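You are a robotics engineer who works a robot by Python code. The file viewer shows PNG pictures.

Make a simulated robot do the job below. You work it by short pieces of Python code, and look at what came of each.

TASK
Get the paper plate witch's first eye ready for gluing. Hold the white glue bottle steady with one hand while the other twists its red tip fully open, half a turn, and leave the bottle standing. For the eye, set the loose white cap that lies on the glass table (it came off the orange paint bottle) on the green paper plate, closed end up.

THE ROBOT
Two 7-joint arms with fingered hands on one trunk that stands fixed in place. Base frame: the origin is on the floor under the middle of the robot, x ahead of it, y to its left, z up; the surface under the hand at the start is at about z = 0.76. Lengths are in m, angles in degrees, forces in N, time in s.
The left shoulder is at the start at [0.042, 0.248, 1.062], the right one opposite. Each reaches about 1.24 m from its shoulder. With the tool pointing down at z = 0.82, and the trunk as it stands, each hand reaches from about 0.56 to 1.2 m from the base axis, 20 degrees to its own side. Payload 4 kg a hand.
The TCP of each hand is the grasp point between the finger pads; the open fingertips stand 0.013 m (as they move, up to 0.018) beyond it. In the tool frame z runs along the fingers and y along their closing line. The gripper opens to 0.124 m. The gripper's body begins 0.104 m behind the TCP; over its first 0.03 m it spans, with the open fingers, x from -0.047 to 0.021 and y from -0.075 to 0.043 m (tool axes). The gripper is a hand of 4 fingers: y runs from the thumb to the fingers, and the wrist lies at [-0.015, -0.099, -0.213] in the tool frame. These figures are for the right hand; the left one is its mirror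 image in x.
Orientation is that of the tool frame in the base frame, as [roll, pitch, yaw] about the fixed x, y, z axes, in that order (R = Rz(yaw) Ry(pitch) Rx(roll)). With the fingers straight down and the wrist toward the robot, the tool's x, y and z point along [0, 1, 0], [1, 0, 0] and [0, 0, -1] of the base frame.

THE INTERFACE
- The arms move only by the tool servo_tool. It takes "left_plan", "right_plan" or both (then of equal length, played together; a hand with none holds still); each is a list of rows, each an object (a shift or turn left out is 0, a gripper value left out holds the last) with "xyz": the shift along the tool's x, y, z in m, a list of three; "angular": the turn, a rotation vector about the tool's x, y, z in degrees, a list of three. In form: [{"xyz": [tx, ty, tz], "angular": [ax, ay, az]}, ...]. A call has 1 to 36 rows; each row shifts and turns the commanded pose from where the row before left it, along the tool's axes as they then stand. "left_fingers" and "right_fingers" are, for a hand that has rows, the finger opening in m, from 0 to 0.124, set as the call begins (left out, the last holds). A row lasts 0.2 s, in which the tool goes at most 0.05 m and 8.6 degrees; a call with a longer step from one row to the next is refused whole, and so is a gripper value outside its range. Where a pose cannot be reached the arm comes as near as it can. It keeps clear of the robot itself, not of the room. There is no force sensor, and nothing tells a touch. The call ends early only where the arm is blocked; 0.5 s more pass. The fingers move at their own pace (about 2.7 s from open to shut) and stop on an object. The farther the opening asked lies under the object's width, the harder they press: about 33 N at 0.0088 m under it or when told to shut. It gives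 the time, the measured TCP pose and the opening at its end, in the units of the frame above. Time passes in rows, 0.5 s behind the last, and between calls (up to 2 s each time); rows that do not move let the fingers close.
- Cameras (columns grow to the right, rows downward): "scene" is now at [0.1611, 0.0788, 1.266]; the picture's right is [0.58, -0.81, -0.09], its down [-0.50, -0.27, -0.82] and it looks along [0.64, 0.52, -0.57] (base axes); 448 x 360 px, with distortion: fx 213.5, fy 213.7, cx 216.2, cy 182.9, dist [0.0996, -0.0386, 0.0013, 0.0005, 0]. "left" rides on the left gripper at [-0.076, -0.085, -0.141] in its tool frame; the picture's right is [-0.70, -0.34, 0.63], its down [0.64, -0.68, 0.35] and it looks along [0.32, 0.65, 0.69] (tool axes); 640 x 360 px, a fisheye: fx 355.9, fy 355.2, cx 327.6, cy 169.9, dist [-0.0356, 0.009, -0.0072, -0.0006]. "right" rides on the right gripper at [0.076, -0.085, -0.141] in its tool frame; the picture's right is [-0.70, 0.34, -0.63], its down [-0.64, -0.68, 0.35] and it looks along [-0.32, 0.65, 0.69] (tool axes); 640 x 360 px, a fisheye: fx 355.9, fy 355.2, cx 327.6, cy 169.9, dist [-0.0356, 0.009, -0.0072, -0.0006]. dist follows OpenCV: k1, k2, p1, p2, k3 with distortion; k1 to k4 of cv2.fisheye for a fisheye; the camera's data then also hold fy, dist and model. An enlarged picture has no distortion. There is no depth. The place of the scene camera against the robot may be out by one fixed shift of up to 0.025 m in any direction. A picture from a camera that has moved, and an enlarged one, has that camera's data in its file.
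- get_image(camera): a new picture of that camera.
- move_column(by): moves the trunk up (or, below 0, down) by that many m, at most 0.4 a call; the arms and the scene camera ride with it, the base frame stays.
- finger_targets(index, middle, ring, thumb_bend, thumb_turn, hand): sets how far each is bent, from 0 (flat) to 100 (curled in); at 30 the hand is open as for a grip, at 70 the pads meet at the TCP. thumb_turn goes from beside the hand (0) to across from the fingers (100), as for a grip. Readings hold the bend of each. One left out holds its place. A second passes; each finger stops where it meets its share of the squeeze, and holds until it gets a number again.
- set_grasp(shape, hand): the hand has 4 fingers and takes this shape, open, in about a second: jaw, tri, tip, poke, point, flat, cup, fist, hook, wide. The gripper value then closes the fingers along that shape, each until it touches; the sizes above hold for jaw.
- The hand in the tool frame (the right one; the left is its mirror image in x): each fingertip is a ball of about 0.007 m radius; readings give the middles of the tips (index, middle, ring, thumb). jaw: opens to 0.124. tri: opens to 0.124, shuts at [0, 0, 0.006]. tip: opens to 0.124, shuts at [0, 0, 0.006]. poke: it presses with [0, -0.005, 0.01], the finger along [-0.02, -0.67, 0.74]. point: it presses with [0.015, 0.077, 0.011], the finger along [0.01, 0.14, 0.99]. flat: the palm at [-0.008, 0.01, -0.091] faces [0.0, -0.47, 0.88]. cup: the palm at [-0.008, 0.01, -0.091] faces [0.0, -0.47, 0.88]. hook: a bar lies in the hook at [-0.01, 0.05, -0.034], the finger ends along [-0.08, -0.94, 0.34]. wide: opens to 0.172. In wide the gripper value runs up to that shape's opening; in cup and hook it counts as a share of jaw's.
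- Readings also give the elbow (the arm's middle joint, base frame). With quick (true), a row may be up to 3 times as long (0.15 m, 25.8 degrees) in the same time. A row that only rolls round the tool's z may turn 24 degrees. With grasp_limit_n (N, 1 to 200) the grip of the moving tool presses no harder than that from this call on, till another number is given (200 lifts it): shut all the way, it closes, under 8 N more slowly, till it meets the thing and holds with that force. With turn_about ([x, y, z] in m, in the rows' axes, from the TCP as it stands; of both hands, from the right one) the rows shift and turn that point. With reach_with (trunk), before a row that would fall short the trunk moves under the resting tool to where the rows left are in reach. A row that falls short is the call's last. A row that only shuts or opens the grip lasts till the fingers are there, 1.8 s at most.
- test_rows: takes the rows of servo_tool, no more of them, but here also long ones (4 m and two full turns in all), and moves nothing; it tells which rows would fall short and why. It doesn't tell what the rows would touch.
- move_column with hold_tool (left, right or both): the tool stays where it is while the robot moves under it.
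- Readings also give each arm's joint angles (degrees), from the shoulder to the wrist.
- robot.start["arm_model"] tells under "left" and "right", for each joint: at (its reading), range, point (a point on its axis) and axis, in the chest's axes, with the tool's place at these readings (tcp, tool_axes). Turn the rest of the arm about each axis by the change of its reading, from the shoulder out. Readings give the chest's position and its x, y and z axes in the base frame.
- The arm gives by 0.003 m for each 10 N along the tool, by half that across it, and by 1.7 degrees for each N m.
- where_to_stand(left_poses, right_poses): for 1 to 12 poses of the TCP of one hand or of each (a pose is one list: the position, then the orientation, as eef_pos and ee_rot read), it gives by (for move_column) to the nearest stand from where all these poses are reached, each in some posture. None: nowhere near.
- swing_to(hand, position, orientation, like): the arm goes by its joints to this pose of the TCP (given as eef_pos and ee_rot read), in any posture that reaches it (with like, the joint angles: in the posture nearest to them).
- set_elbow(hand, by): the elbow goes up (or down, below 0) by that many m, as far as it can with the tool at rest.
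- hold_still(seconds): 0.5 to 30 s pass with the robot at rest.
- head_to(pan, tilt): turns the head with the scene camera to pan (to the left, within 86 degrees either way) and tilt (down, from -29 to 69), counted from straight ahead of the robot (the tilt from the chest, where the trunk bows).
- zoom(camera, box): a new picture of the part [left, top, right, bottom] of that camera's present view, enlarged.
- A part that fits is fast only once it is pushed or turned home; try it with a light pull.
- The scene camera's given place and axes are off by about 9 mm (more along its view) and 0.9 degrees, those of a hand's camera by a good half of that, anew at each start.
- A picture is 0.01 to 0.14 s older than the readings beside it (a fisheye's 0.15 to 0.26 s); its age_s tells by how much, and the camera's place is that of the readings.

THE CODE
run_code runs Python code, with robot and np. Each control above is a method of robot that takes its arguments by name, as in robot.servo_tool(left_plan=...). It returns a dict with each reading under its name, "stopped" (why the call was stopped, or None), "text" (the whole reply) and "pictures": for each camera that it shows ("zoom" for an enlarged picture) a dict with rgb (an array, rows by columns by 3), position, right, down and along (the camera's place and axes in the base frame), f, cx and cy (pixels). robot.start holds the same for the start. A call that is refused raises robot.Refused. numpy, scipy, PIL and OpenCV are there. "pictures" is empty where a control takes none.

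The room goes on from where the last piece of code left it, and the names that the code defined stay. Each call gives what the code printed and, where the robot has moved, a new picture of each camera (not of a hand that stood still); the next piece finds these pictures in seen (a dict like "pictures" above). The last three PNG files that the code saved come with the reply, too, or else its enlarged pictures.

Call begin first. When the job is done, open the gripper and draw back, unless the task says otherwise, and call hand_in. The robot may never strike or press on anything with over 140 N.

Request:
begin()

```text
The code runs in /workdir/runs/start0.
clock: 0.0
left_eef_pos: [0.3841, 0.5895, 1.1285]
left_ee_rot: [-179.9, 0.0, 89.9]
left_opening: 0.1236
left_shape: jaw
left_bend: [30.0, 30.0, 30.0, 30.0, 98.0]
left_fingertips: [[-0.0072, 0.0698, 0.0047], [0.0084, 0.0692, 0.0055], [0.0258, 0.0692, 0.0], [-0.0005, -0.0687, 0.0014]]
left_joint angles: [-5.8, 76.0, 69.1, 127.3, 92.9, -108.3, 25.2]
left_elbow: [0.0316, 0.7615, 0.9678]
right_eef_pos: [0.8092, 0.0864, 1.1152]
right_ee_rot: [-179.9, 0.1, 90.0]
right_opening: 0.1239
right_shape: jaw
right_bend: [30.0, 30.0, 30.0, 30.0, 98.0]
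right_fingertips: [[0.0084, 0.0682, 0.0045], [-0.0097, 0.0695, 0.0049], [-0.0268, 0.0699, -0.0003], [0.0004, -0.0684, 0.0011]]
right_joint angles: [107.8, 15.1, -71.2, 85.9, -118.0, 97.6, -115.6]
right_elbow: [0.5441, -0.3487, 1.1537]
trunk travel left (down, up): [-0.225, 0.253]
chest position: [0.0069, 0.0052, 1.0652]
chest axes: [[0.9876, -0.0008, -0.1572], [0.0002, 1.0, -0.004], [0.1572, 0.0039, 0.9876]]
head pan, tilt: [36.2, 27.1]
at 0 s; pictures: scene, right, left
```

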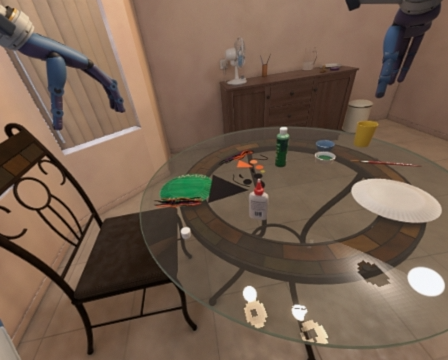

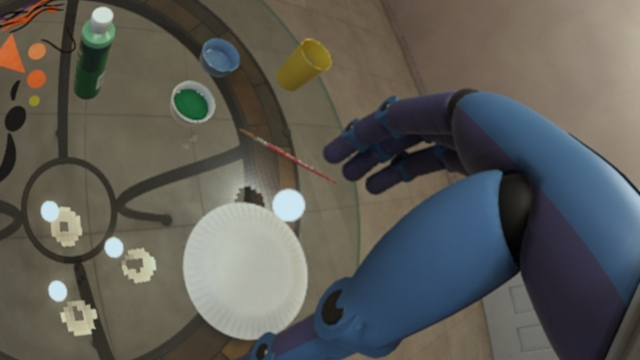

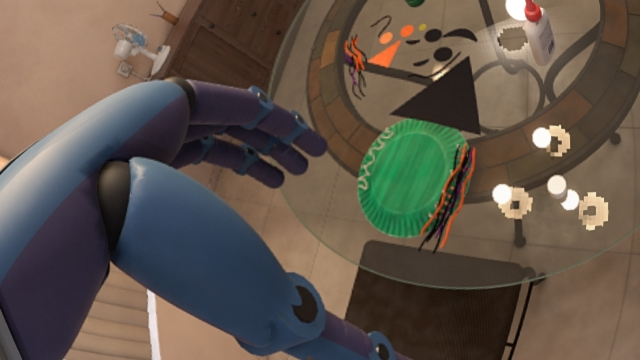

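```python
print(robot.start.keys())
for k,v in robot.start.items():
    if k not in('pictures','text'): print(k,v)
for c,p in robot.start['pictures'].items():
    print(c,{k:v for k,v in p.items() if k!='rgb'})
z=robot.zoom(camera='scene',box=[140,130,320,270])
z2=robot.zoom(camera='left',box=[440,0,640,130])
z3=robot.zoom(camera='left',box=[440,120,640,260])
```

```text
dict_keys(['stopped', 'text', 'clock', 'left_eef_pos', 'left_ee_rot', 'left_opening', 'left_shape', 'left_bend', 'left_fingertips', 'left_joint angles', 'left_elbow', 'right_eef_pos', 'right_ee_rot', 'right_opening', 'right_shape', 'right_bend', 'right_fingertips', 'right_joint angles', 'right_elbow', 'trunk travel left (down, up)', 'chest position', 'chest axes', 'head pan, tilt', 'pictures', 'arm_model'])
stopped None
clock 0.0
left_eef_pos [0.3841, 0.5895, 1.1285]
left_ee_rot [-179.9, 0.0, 89.9]
left_opening 0.1236
left_shape jaw
left_bend [30.0, 30.0, 30.0, 30.0, 98.0]
left_fingertips [[-0.0072, 0.0698, 0.0047], [0.0084, 0.0692, 0.0055], [0.0258, 0.0692, 0.0], [-0.0005, -0.0687, 0.0014]]
left_joint angles [-5.8, 76.0, 69.1, 127.3, 92.9, -108.3, 25.2]
left_elbow [0.0316, 0.7615, 0.9678]
right_eef_pos [0.8092, 0.0864, 1.1152]
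right_ee_rot [-179.9, 0.1, 90.0]
right_opening 0.1239
right_shape jaw
right_bend [30.0, 30.0, 30.0, 30.0, 98.0]
right_fingertips [[0.0084, 0.0682, 0.0045], [-0.0097, 0.0695, 0.0049], [-0.0268, 0.0699, -0.0003], [0.0004, -0.0684, 0.0011]]
right_joint angles [107.8, 15.1, -71.2, 85.9, -118.0, 97.6, -115.6]
right_elbow [0.5441, -0.3487, 1.1537]
trunk travel left (down, up) [-0.225, 0.253]
chest position [0.0069, 0.0052, 1.0652]
chest axes [[0.9876, -0.0008, -0.1572], [0.0002, 1.0, -0.004], [0.1572, 0.0039, 0.9876]]
head pan, tilt [36.2, 27.1]
arm_model {'left': {'at': [-5.81, 75.96, 69.08, 127.25, 92.9, -108.33, 25.18], 'range': [[-66.0, 170.0], [-23.0, 147.0], [-147.0, 147.0], [2.0, 144.0], [-164.0, 164.0], [-115.0, 115.0], [-172.0, 172.0]], 'point': [[0.0351, 0.1585, 0.0021], [0.035, 0.2438, 0.0024], [0.0313, 0.3953, -0.0346], [0.0387, 0.7569, -0.0894], [0.1042, 0.7272, 0.0511], [0.2241, 0.5934, 0.3236], [0.2638, 0.5937, 0.2856]], 'axis': [[0.0006, -1.0, -0.0039], [0.9953, 0.001, -0.097], [0.0241, -0.971, 0.2377], [0.8961, -0.0844, -0.4357], [-0.3673, 0.4099, -0.8349], [-0.2941, -0.9028, -0.3138], [-0.7221, -0.0053, 0.6918]], 'slides': [False, False, False, False, False, False, False], 'tcp': [0.3561, 0.5799, 0.1289], 'tool_axes': [[-0.0003, 1.0, 0.0073], [0.9871, -0.0009, 0.1603], [0.1603, 0.0072, -0.987]]}, 'right': {'at': [107.83, 15.11, -71.23, 85.88, -117.99, 97.59, -115.58], 'range': [[-66.0, 170.0], [-23.0, 147.0], [-147.0, 147.0], [2.0, 144.0], [-164.0, 164.0], [-115.0, 115.0], [-172.0, 172.0]], 'point': [[0.0353, -0.167, 0.0008], [0.0353, -0.2523, 0.0005], [0.1785, -0.2931, 0.0471], [0.5176, -0.3548, 0.1698], [0.5814, -0.2298, 0.2421], [0.6467, 0.0612, 0.3748], [0.6864, 0.0615, 0.3367]], 'axis': [[0.0006, -1.0, -0.0039], [0.3103, 0.0039, -0.9506], [0.9179, -0.2613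, 0.2985], [-0.3733, -0.3142, 0.8729], [0.2, 0.8915, 0.4065], [-0.6247, 0.4356, -0.6481], [0.7218, 0.0054, -0.6921]], 'slides': [False, False, False, False, False, False, False], 'tcp': [0.7786, 0.0776, 0.1803], 'tool_axes': [[-0.001, 1.0, 0.0069], [0.9871, -0.0001, 0.16], [0.16, 0.0069, -0.9871]]}}
scene {'position': array([0.1611, 0.0788, 1.266 ]), 'right': array([ 0.5828, -0.8077, -0.0896]), 'down': array([-0.5036, -0.2724, -0.8199]), 'along': array([ 0.6378,  0.5229, -0.5655]), 'f': 213.5, 'cx': 216.2, 'cy': 182.9, 'fy': 213.7, 'dist': array([ 0.0996, -0.0386,  0.0013,  0.0005,  0.    ]), 'model': 'radial', 'age_s': 0.049}
right {'position': array([0.7227, 0.1621, 1.256 ]), 'right': array([ 0.3371, -0.6965,  0.6334]), 'down': array([-0.6828, -0.6441, -0.3449]), 'along': array([ 0.6482, -0.3162, -0.6927]), 'f': 355.9, 'cx': 327.6, 'cy': 169.9, 'fy': 355.2, 'dist': array([-0.0356,  0.009 , -0.0072, -0.0006]), 'model': 'fisheye', 'age_s': 0.219}
left {'position': array([0.2982, 0.5144, 1.2707]), 'right': array([-0.3386, -0.6966, -0.6325]), 'down': array([-0.6814,  0.6451, -0.3458]), 'along': array([ 0.6489,  0.3138, -0.6931]), 'f': 355.9, 'cx': 327.6, 'cy': 169.9, 'fy': 355.2, 'dist': array([-0.0356,  0.009 , -0.0072, -0.0006]), 'model': 'fisheye', 'age_s': 0.17}
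at 0 s; pictures: 002_zoom.png, 003_zoom.png, 004_zoom.png
```

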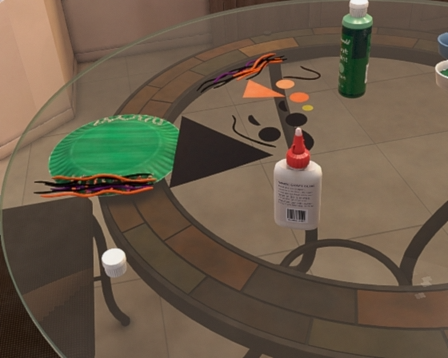

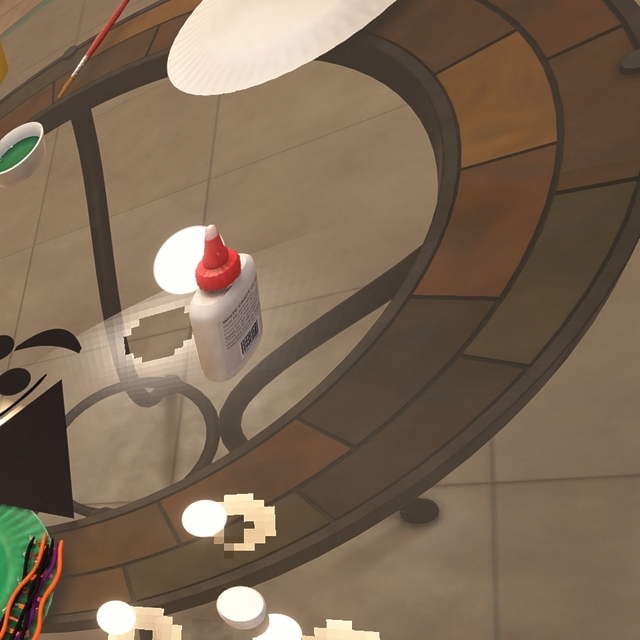

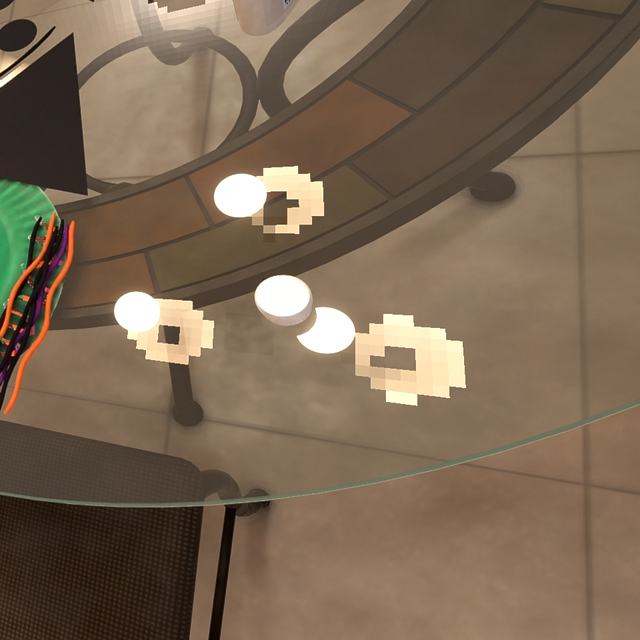

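```python
import cv2, json
from scipy.spatial.transform import Rotation as Rot
from PIL import Image
np.set_printoptions(precision=4,suppress=True)
def ray(p,u,v):
    f=p['f']; fy=p.get('fy',f)
    K=np.array([[f,0,p['cx']],[0,fy,p['cy']],[0,0,1.]])
    pt=np.array([[[u,v]]],float)
    m=p.get('model')
    if m=='fisheye': x,y=cv2.fisheye.undistortPoints(pt,K,np.array(p['dist']))[0,0]
    elif m=='radial': x,y=cv2.undistortPoints(pt,K,np.array(p['dist']))[0,0]
    else: x,y=(u-p['cx'])/f,(v-p['cy'])/fy
    d=x*np.array(p['right'])+y*np.array(p['down'])+np.array(p['along'])
    return np.array(p['position']),d/np.linalg.norm(d)
def proj(p,X):
    X=np.atleast_2d(np.array(X,float))-p['position']
    c=np.stack([X@p['right'],X@p['down'],X@p['along']],1)
    f=p['f']; fy=p.get('fy',f)
    K=np.array([[f,0,p['cx']],[0,fy,p['cy']],[0,0,1.]])
    m=p.get('model')
    if m=='fisheye': return cv2.fisheye.projectPoints(c[:,None,:],np.zeros(3),np.zeros(3),K,np.array(p['dist']))[0][:,0]
    if m=='radial': return cv2.projectPoints(c,np.zeros(3),np.zeros(3),K,np.array(p['dist']))[0][:,0]
    return np.stack([c[:,0]/c[:,2]*f+p['cx'],c[:,1]/c[:,2]*fy+p['cy']],1)
def onz(p,u,v,z):
    o,d=ray(p,u,v); return o+d*(z-o[2])/d[2]
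def tri(rs):
    A=np.zeros((3,3));b=np.zeros(3)
    for o,d in rs:
        M=np.eye(3)-np.outer(d,d);A+=M;b+=M@o
    X=np.linalg.solve(A,b)
    return X,[np.linalg.norm(np.cross(X-o,d)) for o,d in rs]
def zm(cam,box):
    return robot.zoom(camera=cam,box=[int(b) for b in box])['pictures']['zoom']
zA=zm('scene',[229,170,289,230]); zB=zm('left',[495,0,585,70]); zC=zm('scene',[166,214,206,254])
for z in (zA,zB,zC): print({k:v for k,v in z.items() if k!='rgb'},z['rgb'].shape)
```

```text
{'position': array([0.1611, 0.0788, 1.266 ]), 'right': array([ 0.5828, -0.8077, -0.0896]), 'down': array([-0.5036, -0.2724, -0.8199]), 'along': array([ 0.6378,  0.5229, -0.5655]), 'f': 1281.9, 'cx': -30.3, 'cy': 77.3, 'age_s': 0.049} (358, 448, 3)
{'position': array([0.2982, 0.5144, 1.2707]), 'right': array([-0.3386, -0.6966, -0.6325]), 'down': array([-0.6814,  0.6451, -0.3458]), 'along': array([ 0.6489,  0.3138, -0.6931]), 'f': 1279.0, 'cx': -679.0, 'cy': 958.7, 'age_s': 0.17} (640, 640, 3)
{'position': array([0.1611, 0.0788, 1.266 ]), 'right': array([ 0.5828, -0.8077, -0.0896]), 'down': array([-0.5036, -0.2724, -0.8199]), 'along': array([ 0.6378,  0.5229, -0.5655]), 'f': 1940.8, 'cx': 496.3, 'cy': -279.9, 'age_s': 0.049} (358, 448, 3)
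at 0 s; pictures: 005_zoom.png, 006_zoom.png, 007_zoom.png
```

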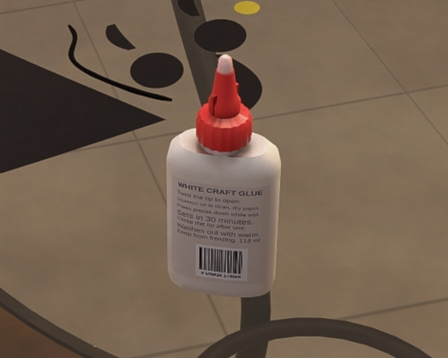

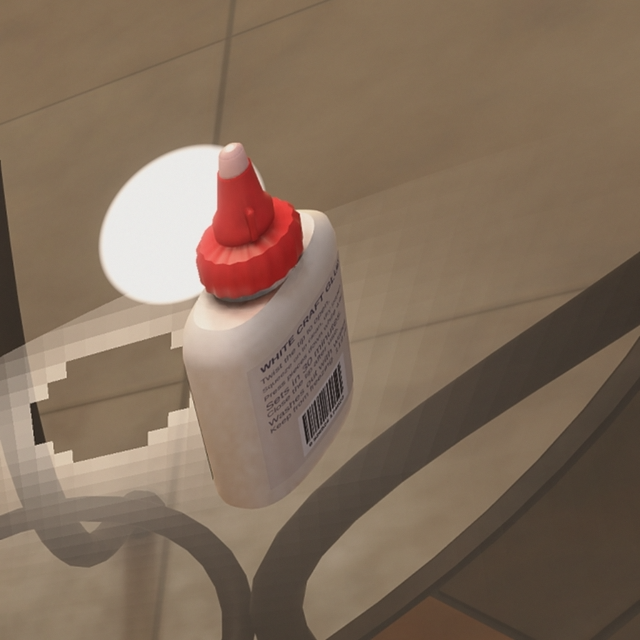

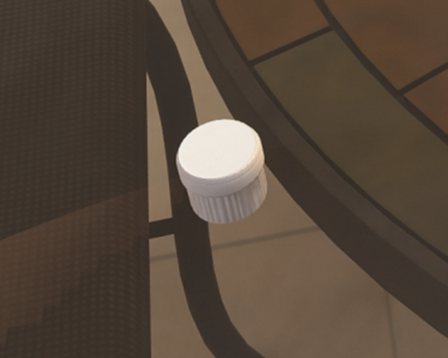

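```python
print('tip',tri([ray(zA,225,56),ray(zB,232,146)]))
print('collar',tri([ray(zA,224,124),ray(zB,248,243)]))
zD=zm('left',[535,165,585,215])
zE=zm('scene',[265,120,305,170])
zF=zm('scene',[145,160,255,215])
print(onz(zC,220,150,0.78))
for u,v in [(175,280),(240,296),(276,285)]: print(onz(zA,u,v,0.76))
for u,v in [(222,497),(260,506),(352,405)]: print(onz(zB,u,v,0.76))
```

```text
tip (array([0.6098, 0.2951, 0.9295]), [np.float64(0.0008921126848273056), np.float64(0.0008921126848272309)])
collar (array([0.6106, 0.2948, 0.8903]), [np.float64(0.0006096073164110061), np.float64(0.0006096073164107345)])
[0.4545 0.461  0.78  ]
[0.6257 0.3287 0.76  ]
[0.6325 0.2927 0.76  ]
[0.65   0.2797 0.76  ]
[0.6288 0.308  0.76  ]
[0.6147 0.3042 0.76  ]
[0.6235 0.2589 0.76  ]
at 0 s; pictures: 008_zoom.png, 009_zoom.png, 010_zoom.png
```

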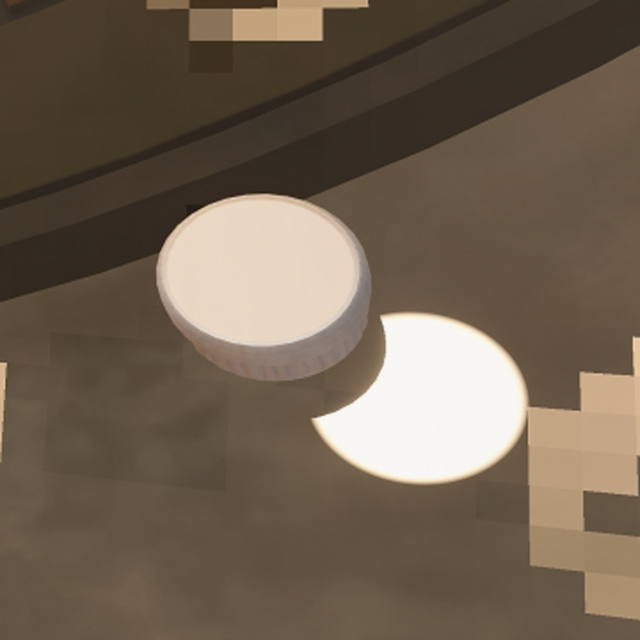

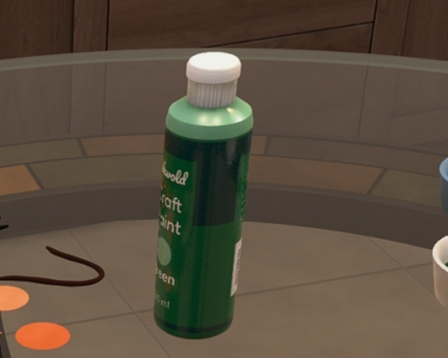

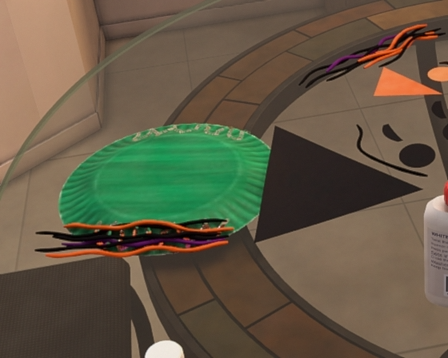

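```python
print('cap top',tri([ray(zC,220,150),ray(zD,260,270)]))
zG=zm('left',[345,100,505,260])
zH=zm('scene',[150,165,220,215])
print({k:v for k,v in zG.items() if k!='rgb'})
```

```text
cap top (array([0.4376, 0.441 , 0.8055]), [np.float64(0.0013108489659392703), np.float64(0.0013108489659391944)])
{'position': array([0.2982, 0.5144, 1.2707]), 'right': array([-0.3386, -0.6966, -0.6325]), 'down': array([-0.6814,  0.6451, -0.3458]), 'along': array([ 0.6489,  0.3138, -0.6931]), 'f': 1240.3, 'cx': -61.1, 'cy': 278.3, 'age_s': 0.17}
at 0 s; pictures: 011_zoom.png, 012_zoom.png
```

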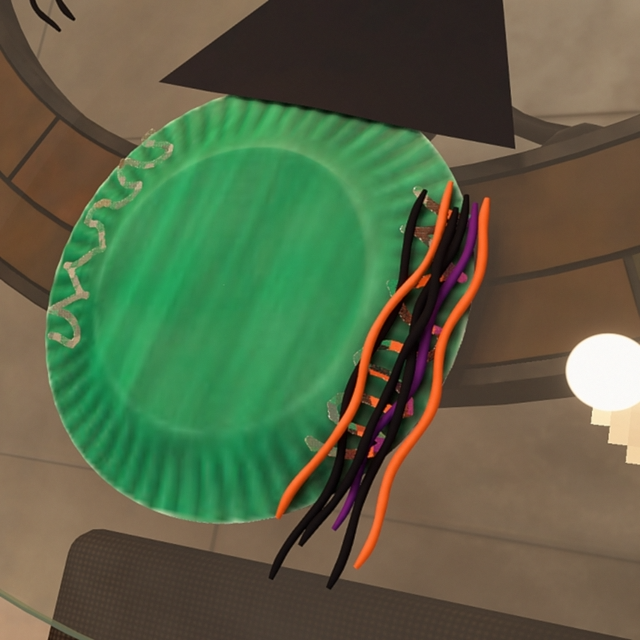

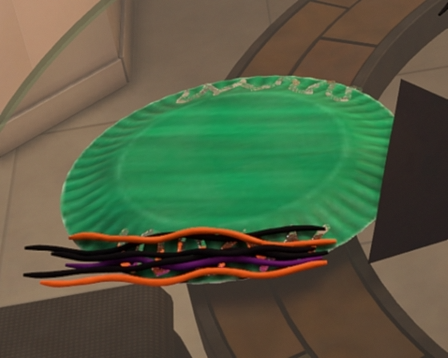

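```python
print('hat far corner',tri([ray(zH,401,79),ray(zG,160,81)]))
print('hat near corner',tri([ray(zH,370,263),ray(zG,515,148)]))
print('orange end',tri([ray(zH,42,284),ray(zG,358,567)]))
print('orange end',tri([ray(zH,326,263),ray(zG,486,199)]))
print('orange end',tri([ray(zH,70,238),ray(zG,279,516)]))
print('black end',tri([ray(zH,25,247),ray(zG,271,578)]))
def fitcirc(P):
    P=np.array(P)[:,:2];A=np.c_[2*P,np.ones(len(P))];s=np.linalg.lstsq(A,(P**2).sum(1),rcond=None)[0]
    r=np.sqrt(s[2]+s[0]**2+s[1]**2);return s[:2],r,np.std(np.linalg.norm(P-s[:2],axis=1))
rimG=[(47,345),(60,255),(110,175),(180,115),(70,440),(130,503),(200,521),(260,517),(440,150),(462,185)]
rimH=[(61,205),(80,160),(130,115),(200,84),(270,75),(340,84),(385,105),(66,228),(360,235)]
inG=[(96,310),(115,235),(180,170),(260,146),(330,168),(368,240),(130,405),(200,431),(280,410)]
inH=[(117,175),(150,135),(200,112),(250,104),(310,116),(331,145),(315,185),(270,212),(150,212)]
for z in (0.76,0.77,0.78,0.79,0.80):
    print(z,'rim',fitcirc([onz(zG,u,v,z) for u,v in rimG]),fitcirc([onz(zH,u,v,z) for u,v in rimH]))
    print(z,'in ',fitcirc([onz(zG,u,v,z) for u,v in inG]),fitcirc([onz(zH,u,v,z) for u,v in inH]))
```

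```text
hat far corner (array([0.7446, 0.5704, 0.7886]), [np.float64(0.0008322787156772926), np.float64(0.0008322787156773418)])
hat near corner (array([0.5855, 0.4747, 0.7875]), [np.float64(0.0008285909267199761), np.float64(0.0008285909267199263)])
orange end (array([0.4836, 0.6271, 0.784 ]), [np.float64(8.684501268562038e-05), np.float64(8.684501268566233e-05)])
orange end (array([0.575 , 0.4967, 0.7867]), [np.float64(7.785238392886781e-05), np.float64(7.785238392889413e-05)])
orange end (array([0.5192, 0.6426, 0.7855]), [np.float64(0.00023130658665669005), np.float64(0.00023130658665678502)])
black end (array([0.4999, 0.6596, 0.7857]), [np.float64(9.50833044861277e-05), np.float64(9.508330448643404e-05)])
0.76 rim (array([0.6356, 0.6071]), np.float64(0.11260144888291178), np.float64(0.0009376235980819944)) (array([0.6423, 0.629 ]), np.float64(0.11155518644214459), np.float64(0.0009714408449227783))
0.76 in  (array([0.6441, 0.6104]), np.float64(0.07414580732252365), np.float64(0.000690774045515382)) (array([0.6455, 0.6416]), np.float64(0.0672355817712556), np.float64(0.001776318685575566))
0.77 rim (array([0.629 , 0.6053]), np.float64(0.11039660359442466), np.float64(0.0009192640210684516)) (array([0.6328, 0.6182]), np.float64(0.10935053848874428), np.float64(0.00095224240925235))
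0.77 in  (array([0.6374, 0.6085]), np.float64(0.07269396069392615), np.float64(0.0006772480215186229)) (array([0.636 , 0.6305]), np.float64(0.06590681533309006), np.float64(0.0017412135732124264))
0.78 rim (array([0.6224, 0.6035]), np.float64(0.10819175830594366), np.float64(0.0009009044440549021)) (array([0.6233, 0.6073]), np.float64(0.10714589053533875), np.float64(0.0009330439735819323))
0.78 in  (array([0.6306, 0.6066]), np.float64(0.07124211406533024), np.float64(0.0006637219975218323)) (array([0.6264, 0.6194]), np.float64(0.06457804889491904), np.float64(0.0017061084608492377))
0.79 rim (array([0.6158, 0.6017]), np.float64(0.10598691301745711), np.float64(0.0008825448670413521)) (array([0.6138, 0.5964]), np.float64(0.10494124258194383), np.float64(0.0009138455379115638))
0.79 in  (array([0.6238, 0.6047]), np.float64(0.06979026743673201), np.float64(0.0006501959735250495)) (array([0.6168, 0.6083]), np.float64(0.06324928245675403), np.float64(0.0016710033484861081))
0.8 rim (array([0.6092, 0.5998]), np.float64(0.10378206772897189), np.float64(0.0008641852900277678)) (array([0.6043, 0.5855]), np.float64(0.1027365946285372), np.float64(0.0008946471022410977))
0.8 in  (array([0.617 , 0.6029]), np.float64(0.06833842080812852), np.float64(0.0006366699495282901)) (array([0.6072, 0.5971]), np.float64(0.06192051601858466), np.float64(0.001635898236122945))
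at 0 s; pictures: none, as the robot has not moved
```

```python
S={'last':robot.start}
def upd(r):
    S['last']=r
    if r.get('stopped'): print('STOPPED:',r['stopped'])
    return r
def pose(h,r=None):
    r=r or S['last']
    return np.array(r[h+'_eef_pos']),Rot.from_euler('xyz',r[h+'_ee_rot'],degrees=True).as_matrix()
def Rdown(yaw): return Rot.from_euler('xyz',[180,0,yaw],degrees=True).as_matrix()
def eul(R): return [float(a) for a in Rot.from_matrix(R).as_euler('xyz',degrees=True)]
def rows_to(p0,R0,p1,R1,step=0.03,astep=7.0,n=None):
    p1=np.array(p1,float)
    rv=Rot.from_matrix(R0.T@R1).as_rotvec()
    if n is None: n=max(1,int(np.ceil(np.linalg.norm(p1-p0)/step)),int(np.ceil(np.degrees(np.linalg.norm(rv))/astep)))
    rows=[];R=R0.copy()
    for i in range(n):
        rows.append({'xyz':[float(a) for a in R.T@((p1-p0)/n)],'angular':[float(a) for a in np.degrees(rv/n)]})
        R=R@Rot.from_rotvec(rv/n).as_matrix()
    return rows
def show(h,r=None):
    r=r or S['last']
    print(h,r[h+'_eef_pos'],r[h+'_ee_rot'],'open',r[h+'_opening'],'q',r[h+'_joint angles'],'elbow',r[h+'_elbow'])
def goto(h,p1,R1=None,step=0.03,astep=7.0,**kw):
    p0,R0=pose(h)
    if R1 is None: R1=R0
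    rows=rows_to(p0,R0,p1,R1,step,astep)
    for i in range(0,len(rows),36):
        r=upd(robot.servo_tool(**{h+'_plan':rows[i:i+36]},**kw))
        if r.get('stopped'): break
    show(h)
    return r
p0,R0=pose('right')
B=np.array([0.61,0.295,0.91])
for y0 in (30,50,70,90):
    rows=rows_to(p0,R0,B+[0,0,0.15],Rdown(y0),n=1)+[{'xyz':[0,0,0.15]}]+[{'angular':[0,0,-20]}]*11
    t=robot.test_rows(right_plan=rows)
    print(y0,t['text'])
```

```text
30 right hand would fall short: row 10, 11, 12, 13 (row 10: joint 7 at its end (1 is at the shoulder); short by 0.002 m and 17.0 degrees; another posture of the arm reaches the last pose; with reach_with the robot looks for a place from which the rows are in reach)
right fingertips at the last pose, as now bent (base frame): [[0.541, 0.31, 0.907], [0.547, 0.326, 0.907], [0.552, 0.343, 0.912], [0.673, 0.271, 0.911]]
50 right hand would fall short: row 9, 10, 11, 12, 13 (row 9: joint 7 at its end (1 is at the shoulder); short by 0.0 m and 18.0 degrees; another posture of the arm reaches the last pose; with reach_with the robot looks for a place from which the rows are in reach)
right fingertips at the last pose, as now bent (base frame): [[0.54, 0.286, 0.907], [0.54, 0.303, 0.907], [0.539, 0.32, 0.912], [0.678, 0.294, 0.911]]
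70 right hand would fall short: row 8, 9, 10, 11, 12, 13 (row 8: joint 7 at its end (1 is at the shoulder); short by 0.002 m and 17.0 degrees; another posture of the arm reaches the last pose; with reach_with the robot looks for a place from which the rows are in reach)
right fingertips at the last pose, as now bent (base frame): [[0.546, 0.263, 0.907], [0.541, 0.279, 0.907], [0.534, 0.295, 0.912], [0.673, 0.318, 0.911]]
90 right hand would fall short: row 7, 8, 9, 10, 11, 12, 13 (row 7: joint 7 at its end (1 is at the shoulder); short by 0.002 m and 17.0 degrees; another posture of the arm reaches the last pose; with reach_with the robot looks for a place from which the rows are in reach)
right fingertips at the last pose, as now bent (base frame): [[0.561, 0.244, 0.907], [0.55, 0.257, 0.907], [0.538, 0.269, 0.912], [0.661, 0.339, 0.911]]
at 0 s; pictures: scene
```

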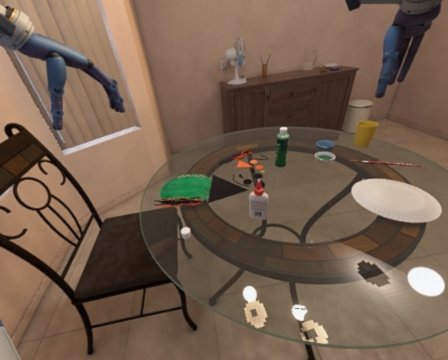

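```python
p0,R0=pose('right')
rows=rows_to(p0,R0,B+[0,0,0.15],Rdown(90),n=1)+[{'xyz':[0,0,0.15]}]+[{'angular':[0,0,15]}]*12
print(robot.test_rows(right_plan=rows)['text'])
r=goto('right',[0.62,0.27,1.115],Rdown(90))
r=goto('right',[0.62,0.27,1.02],Rdown(90))
```

```text
every row is in reach
right fingertips at the last pose, as now bent (base frame): [[0.54, 0.286, 0.907], [0.54, 0.303, 0.907], [0.539, 0.32, 0.912], [0.678, 0.294, 0.911]]
right [0.6184, 0.2709, 1.1187] [-179.9, 0.1, 90.0] open 0.1239 q [121.4, 1.8, -82.2, 93.5, -104.0, 97.8, -90.0] elbow [0.5204, -0.2268, 1.27]
right [0.6215, 0.272, 1.0211] [179.9, -0.1, 90.1] open 0.1239 q [116.4, 2.1, -87.5, 98.3, -109.3, 94.1, -84.8] elbow [0.5368, -0.2331, 1.2256]
at 4 s; pictures: scene, right
```

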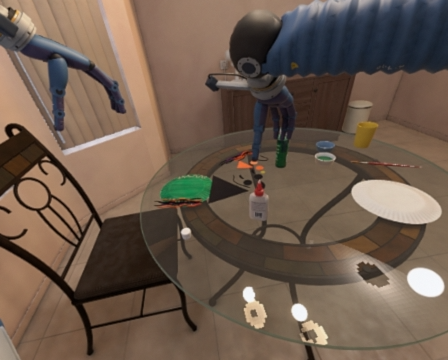

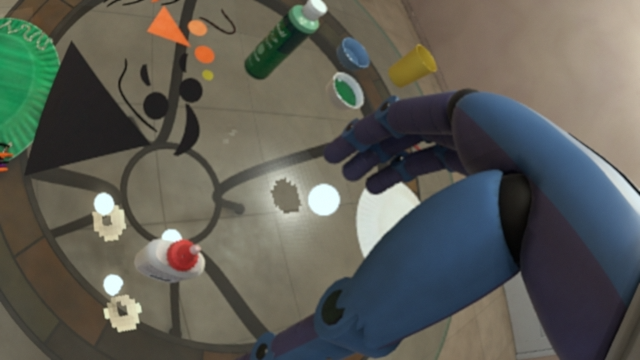

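```python
upd(robot.hold_still(seconds=0.5))
show('right')
z1=zm('right',[125,215,225,305]); z2=zm('right',[110,0,250,160])
print({k:v for k,v in z1.items() if k!='rgb'})
```

```text
right [0.6214, 0.272, 1.0207] [179.9, -0.1, 90.1] open 0.1239 q [116.4, 2.1, -87.6, 98.3, -109.3, 94.0, -84.7] elbow [0.538, -0.2347, 1.2226]
{'position': array([0.5331, 0.3468, 1.1606]), 'right': array([ 0.3353, -0.697 ,  0.6339]), 'down': array([-0.6813, -0.6441, -0.3478]), 'along': array([ 0.6506, -0.3152, -0.6908]), 'f': 1620.5, 'cx': 1124.9, 'cy': -162.7, 'age_s': 0.224}
at 5 s; pictures: scene, 023_zoom.png, 024_zoom.png
```

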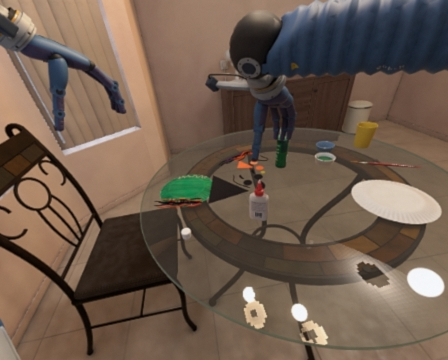

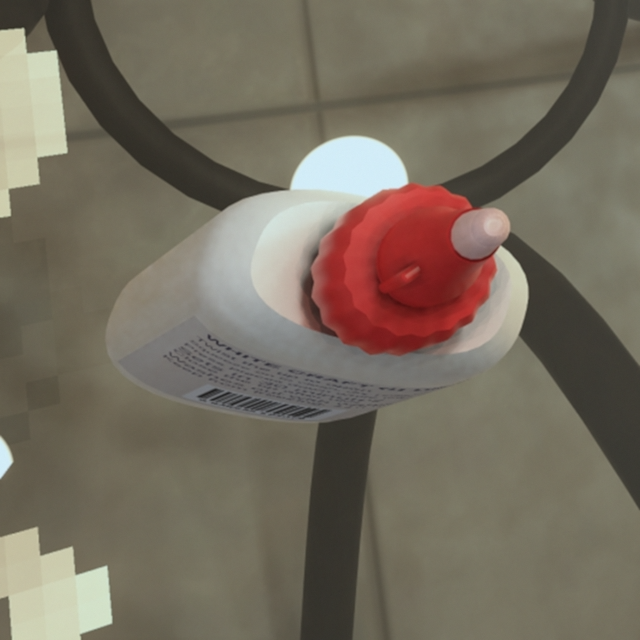

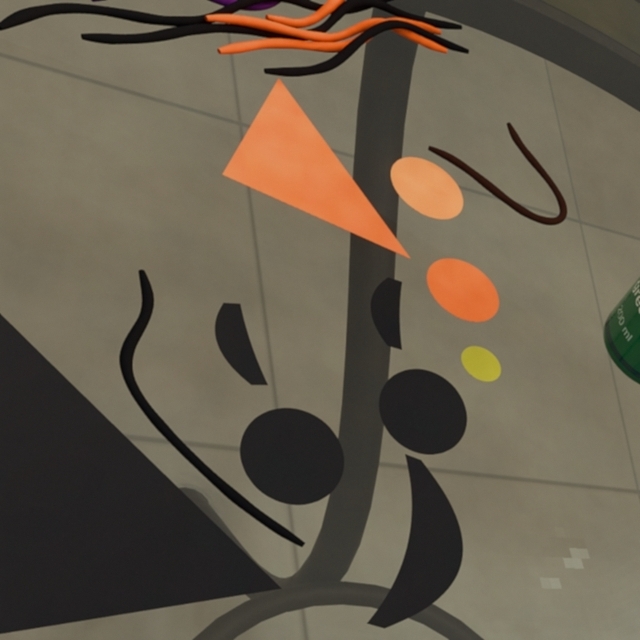

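```python
F={'yel':onz(z2,481,363,0.775),'org':onz(z2,462,289,0.775),'pea':onz(z2,427,188,0.775),'blk':onz(z2,292,456,0.775)}
print(F)
def cam_tool(p,h,r=None):
    pp,R=pose(h,r)
    return R.T@(p['position']-pp), R.T@np.stack([p['right'],p['down'],p['along']],1)
def blob(z,X,kind):
    rgb=z['rgb'].astype(float); u,v=proj(z,X)[0]
    R_,G_,B_=rgb[...,0],rgb[...,1],rgb[...,2]
    if kind=='yel': m=(G_-B_>55)&(abs(R_-G_)<45)&(G_>110)
    elif kind in('org','pea'): m=(R_-B_>75)&(R_>175)&(R_-G_>35)
    elif kind=='blk': m=(rgb.max(2)<50)
    m=cv2.morphologyEx(m.astype(np.uint8),cv2.MORPH_OPEN,np.ones((3,3),np.uint8))
    n,lab,st,ce=cv2.connectedComponentsWithStats(m)
    best=None
    for i in range(1,n):
        if st[i,4]<150: continue
        x,y,w,hh=st[i,:4]
        if x==0 or y==0 or x+w>=m.shape[1] or y+hh>=m.shape[0]: continue
        cnt=max(cv2.findContours((lab==i).astype(np.uint8),0,1)[0],key=len)
        e=cv2.fitEllipse(cnt); fill=st[i,4]/(np.pi/4*e[1][0]*e[1][1])
        res=np.abs(np.linalg.norm(((cnt[:,0]-e[0])@Rot.from_euler('z',e[2],degrees=True).as_matrix()[:2,:2])/(np.array(e[1])/2),axis=1)-1).max()
        if res>0.12: continue
        d=np.hypot(ce[i][0]-u,ce[i][1]-v)
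        if d/z['f']<0.045 and (best is None or d<best[0]): best=(d,ce[i])
    return None if best is None else best[1]
OBS={'right':[],'left':[]}
def zat(cam,X,half):
    g=S['img'][cam]; u,v=proj(g,X)[0]; H,W=g['rgb'].shape[:2]
    if not(3<u<W-3 and 3<v<H-3) or (np.array(X)-g['position'])@g['along']<0: return None
    return zm(cam,[max(0,u-half),max(0,v-half),min(W,u+half),min(H,v+half)])
S['img']={}
def snap(cam):
    g=robot.get_image(camera=cam)['pictures'][cam]; S['img'][cam]=g; return g
TIPV=[]
def collect(h):
    upd(robot.hold_still(seconds=0.7)); snap(h); got=[]
    pp,R=pose(h)
    for k,X in F.items():
        z=zat(h,X,40)
        if z is None: continue
        c=blob(z,X,k)
        if c is None: continue
        OBS[h].append((k,pp,R,np.array([(c[0]-z['cx'])/z['f'],(c[1]-z['cy'])/z['f'],1]),cam_tool(z,h))); got.append(k)
    z=zat(h,[0.61,0.295,0.90],45)
    if z is not None: TIPV.append((h,pp,R,z)); got.append('tip%d'%(len(TIPV)-1))
    print(got)
collect('right')
for p,y in (([0.62,0.33,1.03],120),([0.62,0.36,1.03],150),([0.66,0.36,1.03],168)):
    goto('right',p,Rdown(y)); collect('right')
def mont(ims,name,w=420,cols=3):
    ims=[cv2.resize(i,(w,int(w*i.shape[0]/i.shape[1])),interpolation=cv2.INTER_AREA) for i in ims]
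    h=max(i.shape[0] for i in ims); rows=(len(ims)+cols-1)//cols
    M=np.zeros((rows*h,cols*w,3),np.uint8)
    for k,i in enumerate(ims): M[(k//cols)*h:(k//cols)*h+i.shape[0],(k%cols)*w:(k%cols+1)*w]=i
    Image.fromarray(M).save(name)
mont([t[3]['rgb'] for t in TIPV],'m.png',w=640,cols=2)
```

```text
{'yel': array([0.8742, 0.4036, 0.775 ]), 'org': array([0.8992, 0.4316, 0.775 ]), 'pea': array([0.9305, 0.4733, 0.775 ]), 'blk': array([0.7765, 0.422 , 0.775 ])}
['yel', 'org', 'pea', 'blk', 'tip0']
right [0.6186, 0.3279, 1.0276] [179.9, -0.1, 120.0] open 0.1239 q [113.7, 1.1, -84.6, 95.0, -108.7, 78.4, -112.5] elbow [0.5444, -0.2208, 1.2045]
['yel', 'org', 'pea', 'blk', 'tip1']
right [0.6186, 0.3586, 1.03] [180.0, -0.2, 149.9] open 0.1239 q [109.0, 0.3, -80.4, 89.7, -99.4, 67.5, -146.5] elbow [0.5546, -0.2162, 1.1612]
['yel', 'org', 'pea', 'blk', 'tip2']
right [0.6565, 0.3596, 1.0277] [-179.9, -0.1, 166.0] open 0.1239 q [105.4, -0.7, -77.2, 81.8, -90.2, 66.6, -171.8] elbow [0.5553, -0.2047, 1.1319]
['blk', 'tip3']
at 12 s; pictures: scene, right, m.png
```

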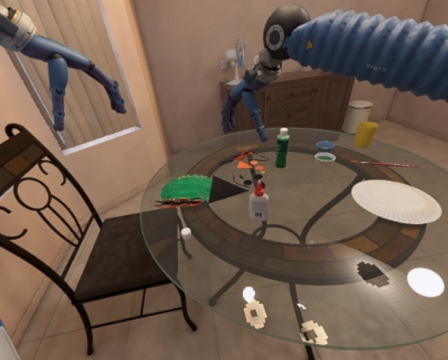

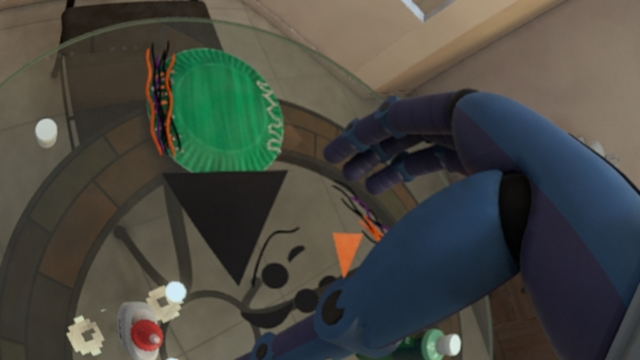

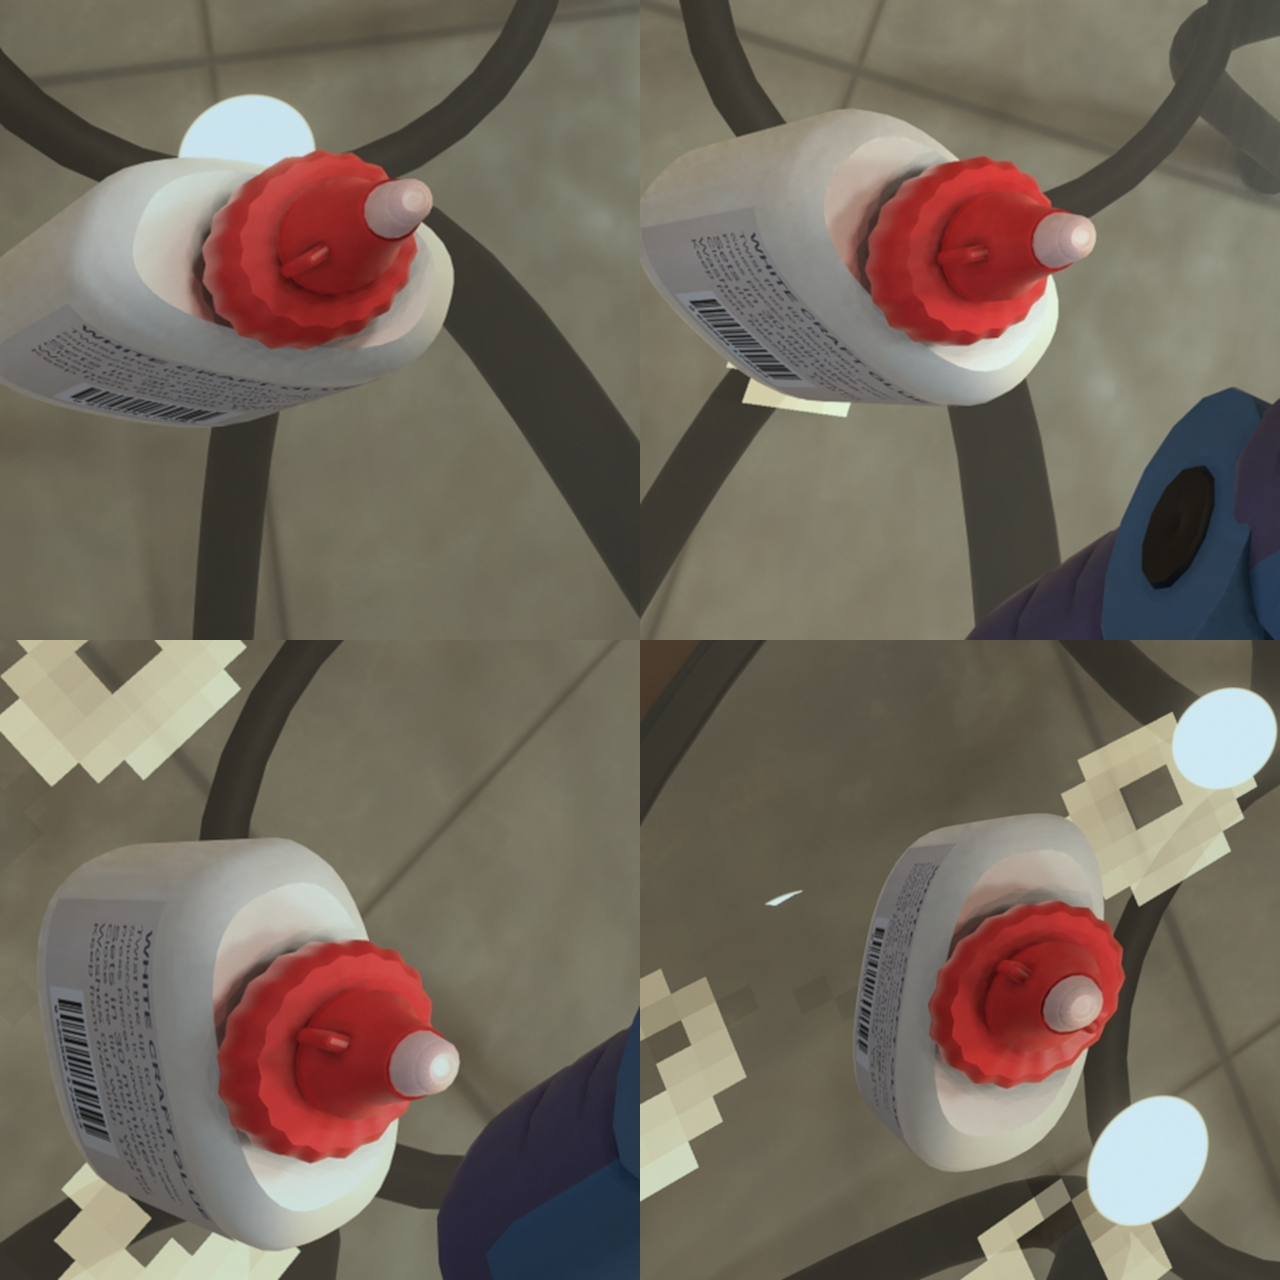

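```python
for p,y in (([0.76,0.33,1.06],110),([0.72,0.42,1.04],70),([0.63,0.30,1.01],45),([0.60,0.29,1.01],0)):
    goto('right',p,Rdown(y)); collect('right')
mont([t[3]['rgb'] for t in TIPV[4:]],'m.png',w=640,cols=2)
```

```text
right [0.7587, 0.33, 1.0632] [-179.9, 0.1, 110.1] open 0.1239 q [118.4, -3.1, -89.1, 73.6, -103.2, 75.3, -119.6] elbow [0.5354, -0.1819, 1.2283]
['yel', 'org', 'pea', 'blk']
right [0.7196, 0.4204, 1.0394] [-179.8, -0.4, 69.9] open 0.1239 q [121.4, -20.6, -94.1, 57.7, -102.8, 95.0, -83.9] elbow [0.4805, -0.0325, 1.2377]
['yel', 'org', 'pea']
right [0.6308, 0.2995, 1.0134] [-179.9, 0.2, 44.9] open 0.1239 q [121.7, -9.4, -93.6, 81.9, -94.0, 111.6, -49.3] elbow [0.513, -0.1281, 1.2514]
['yel', 'org', 'pea', 'blk', 'tip4']
right [0.6012, 0.2908, 1.008] [-180.0, -0.2, 0.0] open 0.1239 q [129.4, -14.8, -105.1, 73.4, -61.1, 114.9, -10.0] elbow [0.475, -0.0798, 1.2998]
['tip5']
at 22 s; pictures: scene, right, m.png
```

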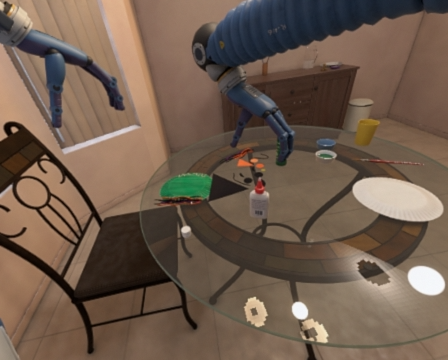

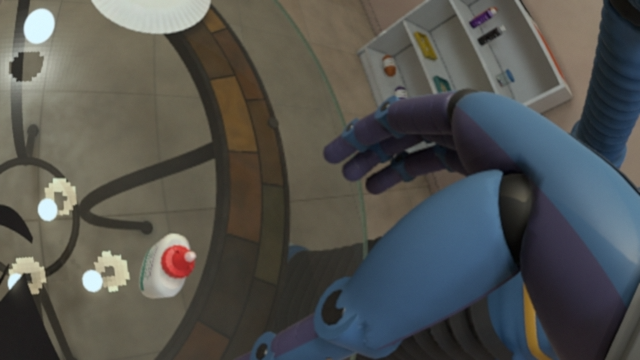

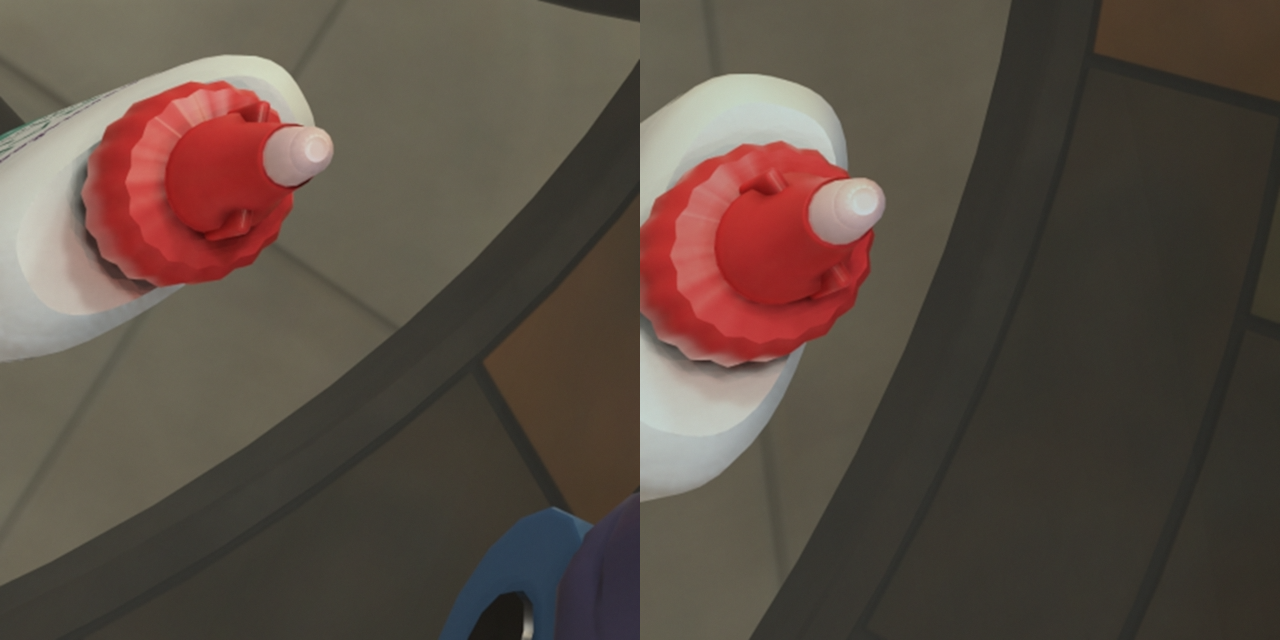

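```python
from scipy.optimize import least_squares
clicks=[(413,200),(440,237),(441,427),(440,368),(315,151),(222,202)]
for (h,pp,R,z),c in zip(TIPV,clicks):
    OBS[h].append(('tip',pp,R,np.array([(c[0]-z['cx'])/z['f'],(c[1]-z['cy'])/z['f'],1]),cam_tool(z,h,{h+'_eef_pos':pp,h+'_ee_rot':eul(R)})))
    print(proj(z,[0.6098,0.2951,0.9295]),c,z['f'])
F['tip']=np.array([0.61,0.295,0.93])
def BA(h,fixed=None,prior=True):
    keys=sorted({o[0] for o in OBS[h]})
    def res(x,vec=False):
        dt,dr=x[:3],Rot.from_rotvec(x[3:6]).as_matrix(); out=[]
        for k,pp,R,d,(t,C) in OBS[h]:
            X=x[6+3*keys.index(k):9+3*keys.index(k)]
            o=pp+R@(t+dt); dd=R@dr@C@d; dd/=np.linalg.norm(dd)
            out+=list(np.cross(X-o,dd)/0.0007)
        out+=list(x[:3]/0.004)+list(x[3:6]/np.radians(0.5))
        if fixed:
            for k in keys:
                if k in fixed: out+=list((x[6+3*keys.index(k):9+3*keys.index(k)]-fixed[k])/0.001)
        return np.array(out)
    x0=np.r_[np.zeros(6),np.concatenate([F[k] for k in keys])]
    s=least_squares(res,x0)
    cov=np.linalg.inv(s.jac.T@s.jac); sd=np.sqrt(np.diag(cov))
    print('dt',s.x[:3],sd[:3],'dr',np.degrees(s.x[3:6]),np.degrees(sd[3:6]))
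    e=np.linalg.norm(s.fun[:3*len(OBS[h])].reshape(-1,3),axis=1)*0.7
    print([(o[0],round(a,1)) for o,a in zip(OBS[h],e)])
    P={k:s.x[6+3*i:9+3*i] for i,k in enumerate(keys)}
    for i,k in enumerate(keys): print(k,P[k],sd[6+3*i:9+3*i])
    return s.x[:3],Rot.from_rotvec(s.x[3:6]).as_matrix(),P
dt,dr,P=BA('right')
for o in OBS['right'][::4]: print(o[4][0],o[4][1][:,2])
```

```text
[[440.3016 259.3649]] (413, 200) 1875.0
[[448.6817 275.6201]] (440, 237) 1815.6
[[424.7438 446.3286]] (441, 427) 1827.1
[[403.1062 320.7157]] (440, 368) 1381.4
[[460.2723 272.6088]] (315, 151) 1933.2
[[453.9462 262.8165]] (222, 202) 1989.6
dt [-0.0024  0.0002  0.0002] [0.0009 0.0011 0.004 ] dr [-0.3285 -0.1559  0.0498] [0.1634 0.0864 0.1231]
[('yel', np.float64(1.1)), ('org', np.float64(1.0)), ('pea', np.float64(1.1)), ('blk', np.float64(0.8)), ('yel', np.float64(1.2)), ('org', np.float64(1.3)), ('pea', np.float64(1.3)), ('blk', np.float64(1.1)), ('yel', np.float64(1.4)), ('org', np.float64(1.3)), ('pea', np.float64(1.4)), ('blk', np.float64(1.6)), ('blk', np.float64(1.5)), ('yel', np.float64(1.2)), ('org', np.float64(1.1)), ('pea', np.float64(1.0)), ('blk', np.float64(1.6)), ('yel', np.float64(0.9)), ('org', np.float64(0.8)), ('pea', np.float64(0.9)), ('yel', np.float64(0.6)), ('org', np.float64(0.3)), ('pea', np.float64(0.3)), ('blk', np.float64(1.3)), ('tip', np.float64(1.0)), ('tip', np.float64(0.9)), ('tip', np.float64(1.4)), ('tip', np.float64(1.3)), ('tip', np.float64(0.5)), ('tip', np.float64(0.5))]
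blk [0.7893 0.4215 0.7612] [0.0011 0.0006 0.0045]
org [0.9141 0.4309 0.7648] [0.0012 0.0008 0.0045]
pea [0.9455 0.4742 0.7659] [0.0013 0.0008 0.0045]
tip [0.6269 0.2924 0.8997] [0.0004 0.0004 0.0043]
yel [0.8882 0.4023 0.7644] [0.001  0.0007 0.0044]
[ 0.0752 -0.0879 -0.1399] [-0.3174  0.649   0.6913]
[ 0.0762 -0.0866 -0.1418] [-0.317   0.6482  0.6923]
[ 0.0767 -0.0858 -0.1406] [-0.3142  0.6512  0.6908]
[ 0.0756 -0.087  -0.1418] [-0.3151  0.6499  0.6915]
[ 0.0756 -0.0859 -0.1411] [-0.3149  0.6486  0.693 ]
[ 0.0763 -0.0843 -0.1399] [-0.3157  0.6494  0.6918]
[ 0.0752 -0.0879 -0.1399] [-0.3174  0.649   0.6913]
[ 0.0763 -0.0843 -0.1399] [-0.3157  0.6494  0.6918]
at 22 s; pictures: none, as the robot has not moved
```

```python
F.update(P)
def collect(h):
    upd(robot.hold_still(seconds=0.7)); snap(h); got=[]
    pp,R=pose(h)
    for k,X in F.items():
        if k=='tip': continue
        z=zat(h,X,40)
        if z is None: continue
        c=blob(z,X,k)
        if c is None: continue
        OBS[h].append((k,pp,R,np.array([(c[0]-z['cx'])/z['f'],(c[1]-z['cy'])/z['f'],1]),cam_tool(z,h))); got.append(k)
    z=zat(h,F['tip']-[0,0,0.02],45)
    if z is not None: TIPV.append((h,pp,R,z)); got.append('tip%d'%(len(TIPV)-1))
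    print(got)
def rot(ax,deg): return Rot.from_rotvec(np.radians(deg)*np.array(ax,float)/np.linalg.norm(ax)).as_matrix()
n0=len(TIPV)
goto('right',[0.62,0.25,1.06],Rdown(100))
goto('right',[0.58,0.20,1.00],rot([0,1,0],-35)@Rdown(110)); collect('right')
goto('right',[0.66,0.20,1.00],rot([1,0,0],35)@Rdown(130)); collect('right')
goto('right',[0.74,0.30,1.06],rot([1,0,0],35)@Rdown(90)); collect('right')
goto('right',[0.72,0.32,1.06],rot([0,1,0],25)@Rdown(110)); collect('right')
mont([t[3]['rgb'] for t in TIPV[n0:]],'m.png',w=640,cols=2)
```

```text
right [0.6185, 0.2487, 1.0598] [179.9, -0.1, 100.4] open 0.1239 q [125.7, 6.5, -91.8, 100.4, -101.2, 82.5, -93.8] elbow [0.5069, -0.2696, 1.2904]
right [0.5814, 0.202, 0.9984] [146.7, 11.4, 106.4] open 0.1239 q [130.5, 7.1, -105.0, 125.0, -138.5, 87.4, -76.0] elbow [0.4924, -0.2786, 1.3183]
['yel', 'org', 'pea', 'blk', 'tip6']
right [0.6618, 0.1992, 1.0019] [155.7, -26.0, 135.9] open 0.1239 q [117.5, 27.5, -101.5, 113.3, -126.9, 28.0, -93.0] elbow [0.4978, -0.4578, 1.2034]
['yel', 'org', 'pea', 'blk', 'tip7']
right [0.7349, 0.2984, 1.06] [-179.5, -35.2, 89.6] open 0.1239 q [121.4, 11.0, -96.9, 93.9, -108.4, 53.7, -71.8] elbow [0.521, -0.3119, 1.248]
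['yel', 'org', 'pea', 'blk']
right [0.7224, 0.3218, 1.0584] [-156.4, -8.3, 108.4] open 0.1239 q [119.7, -5.0, -92.0, 63.5, -75.2, 80.5, -128.1] elbow [0.525, -0.1649, 1.2384]
['yel', 'org', 'pea', 'tip8']
at 35 s; pictures: scene, right, m.png
```

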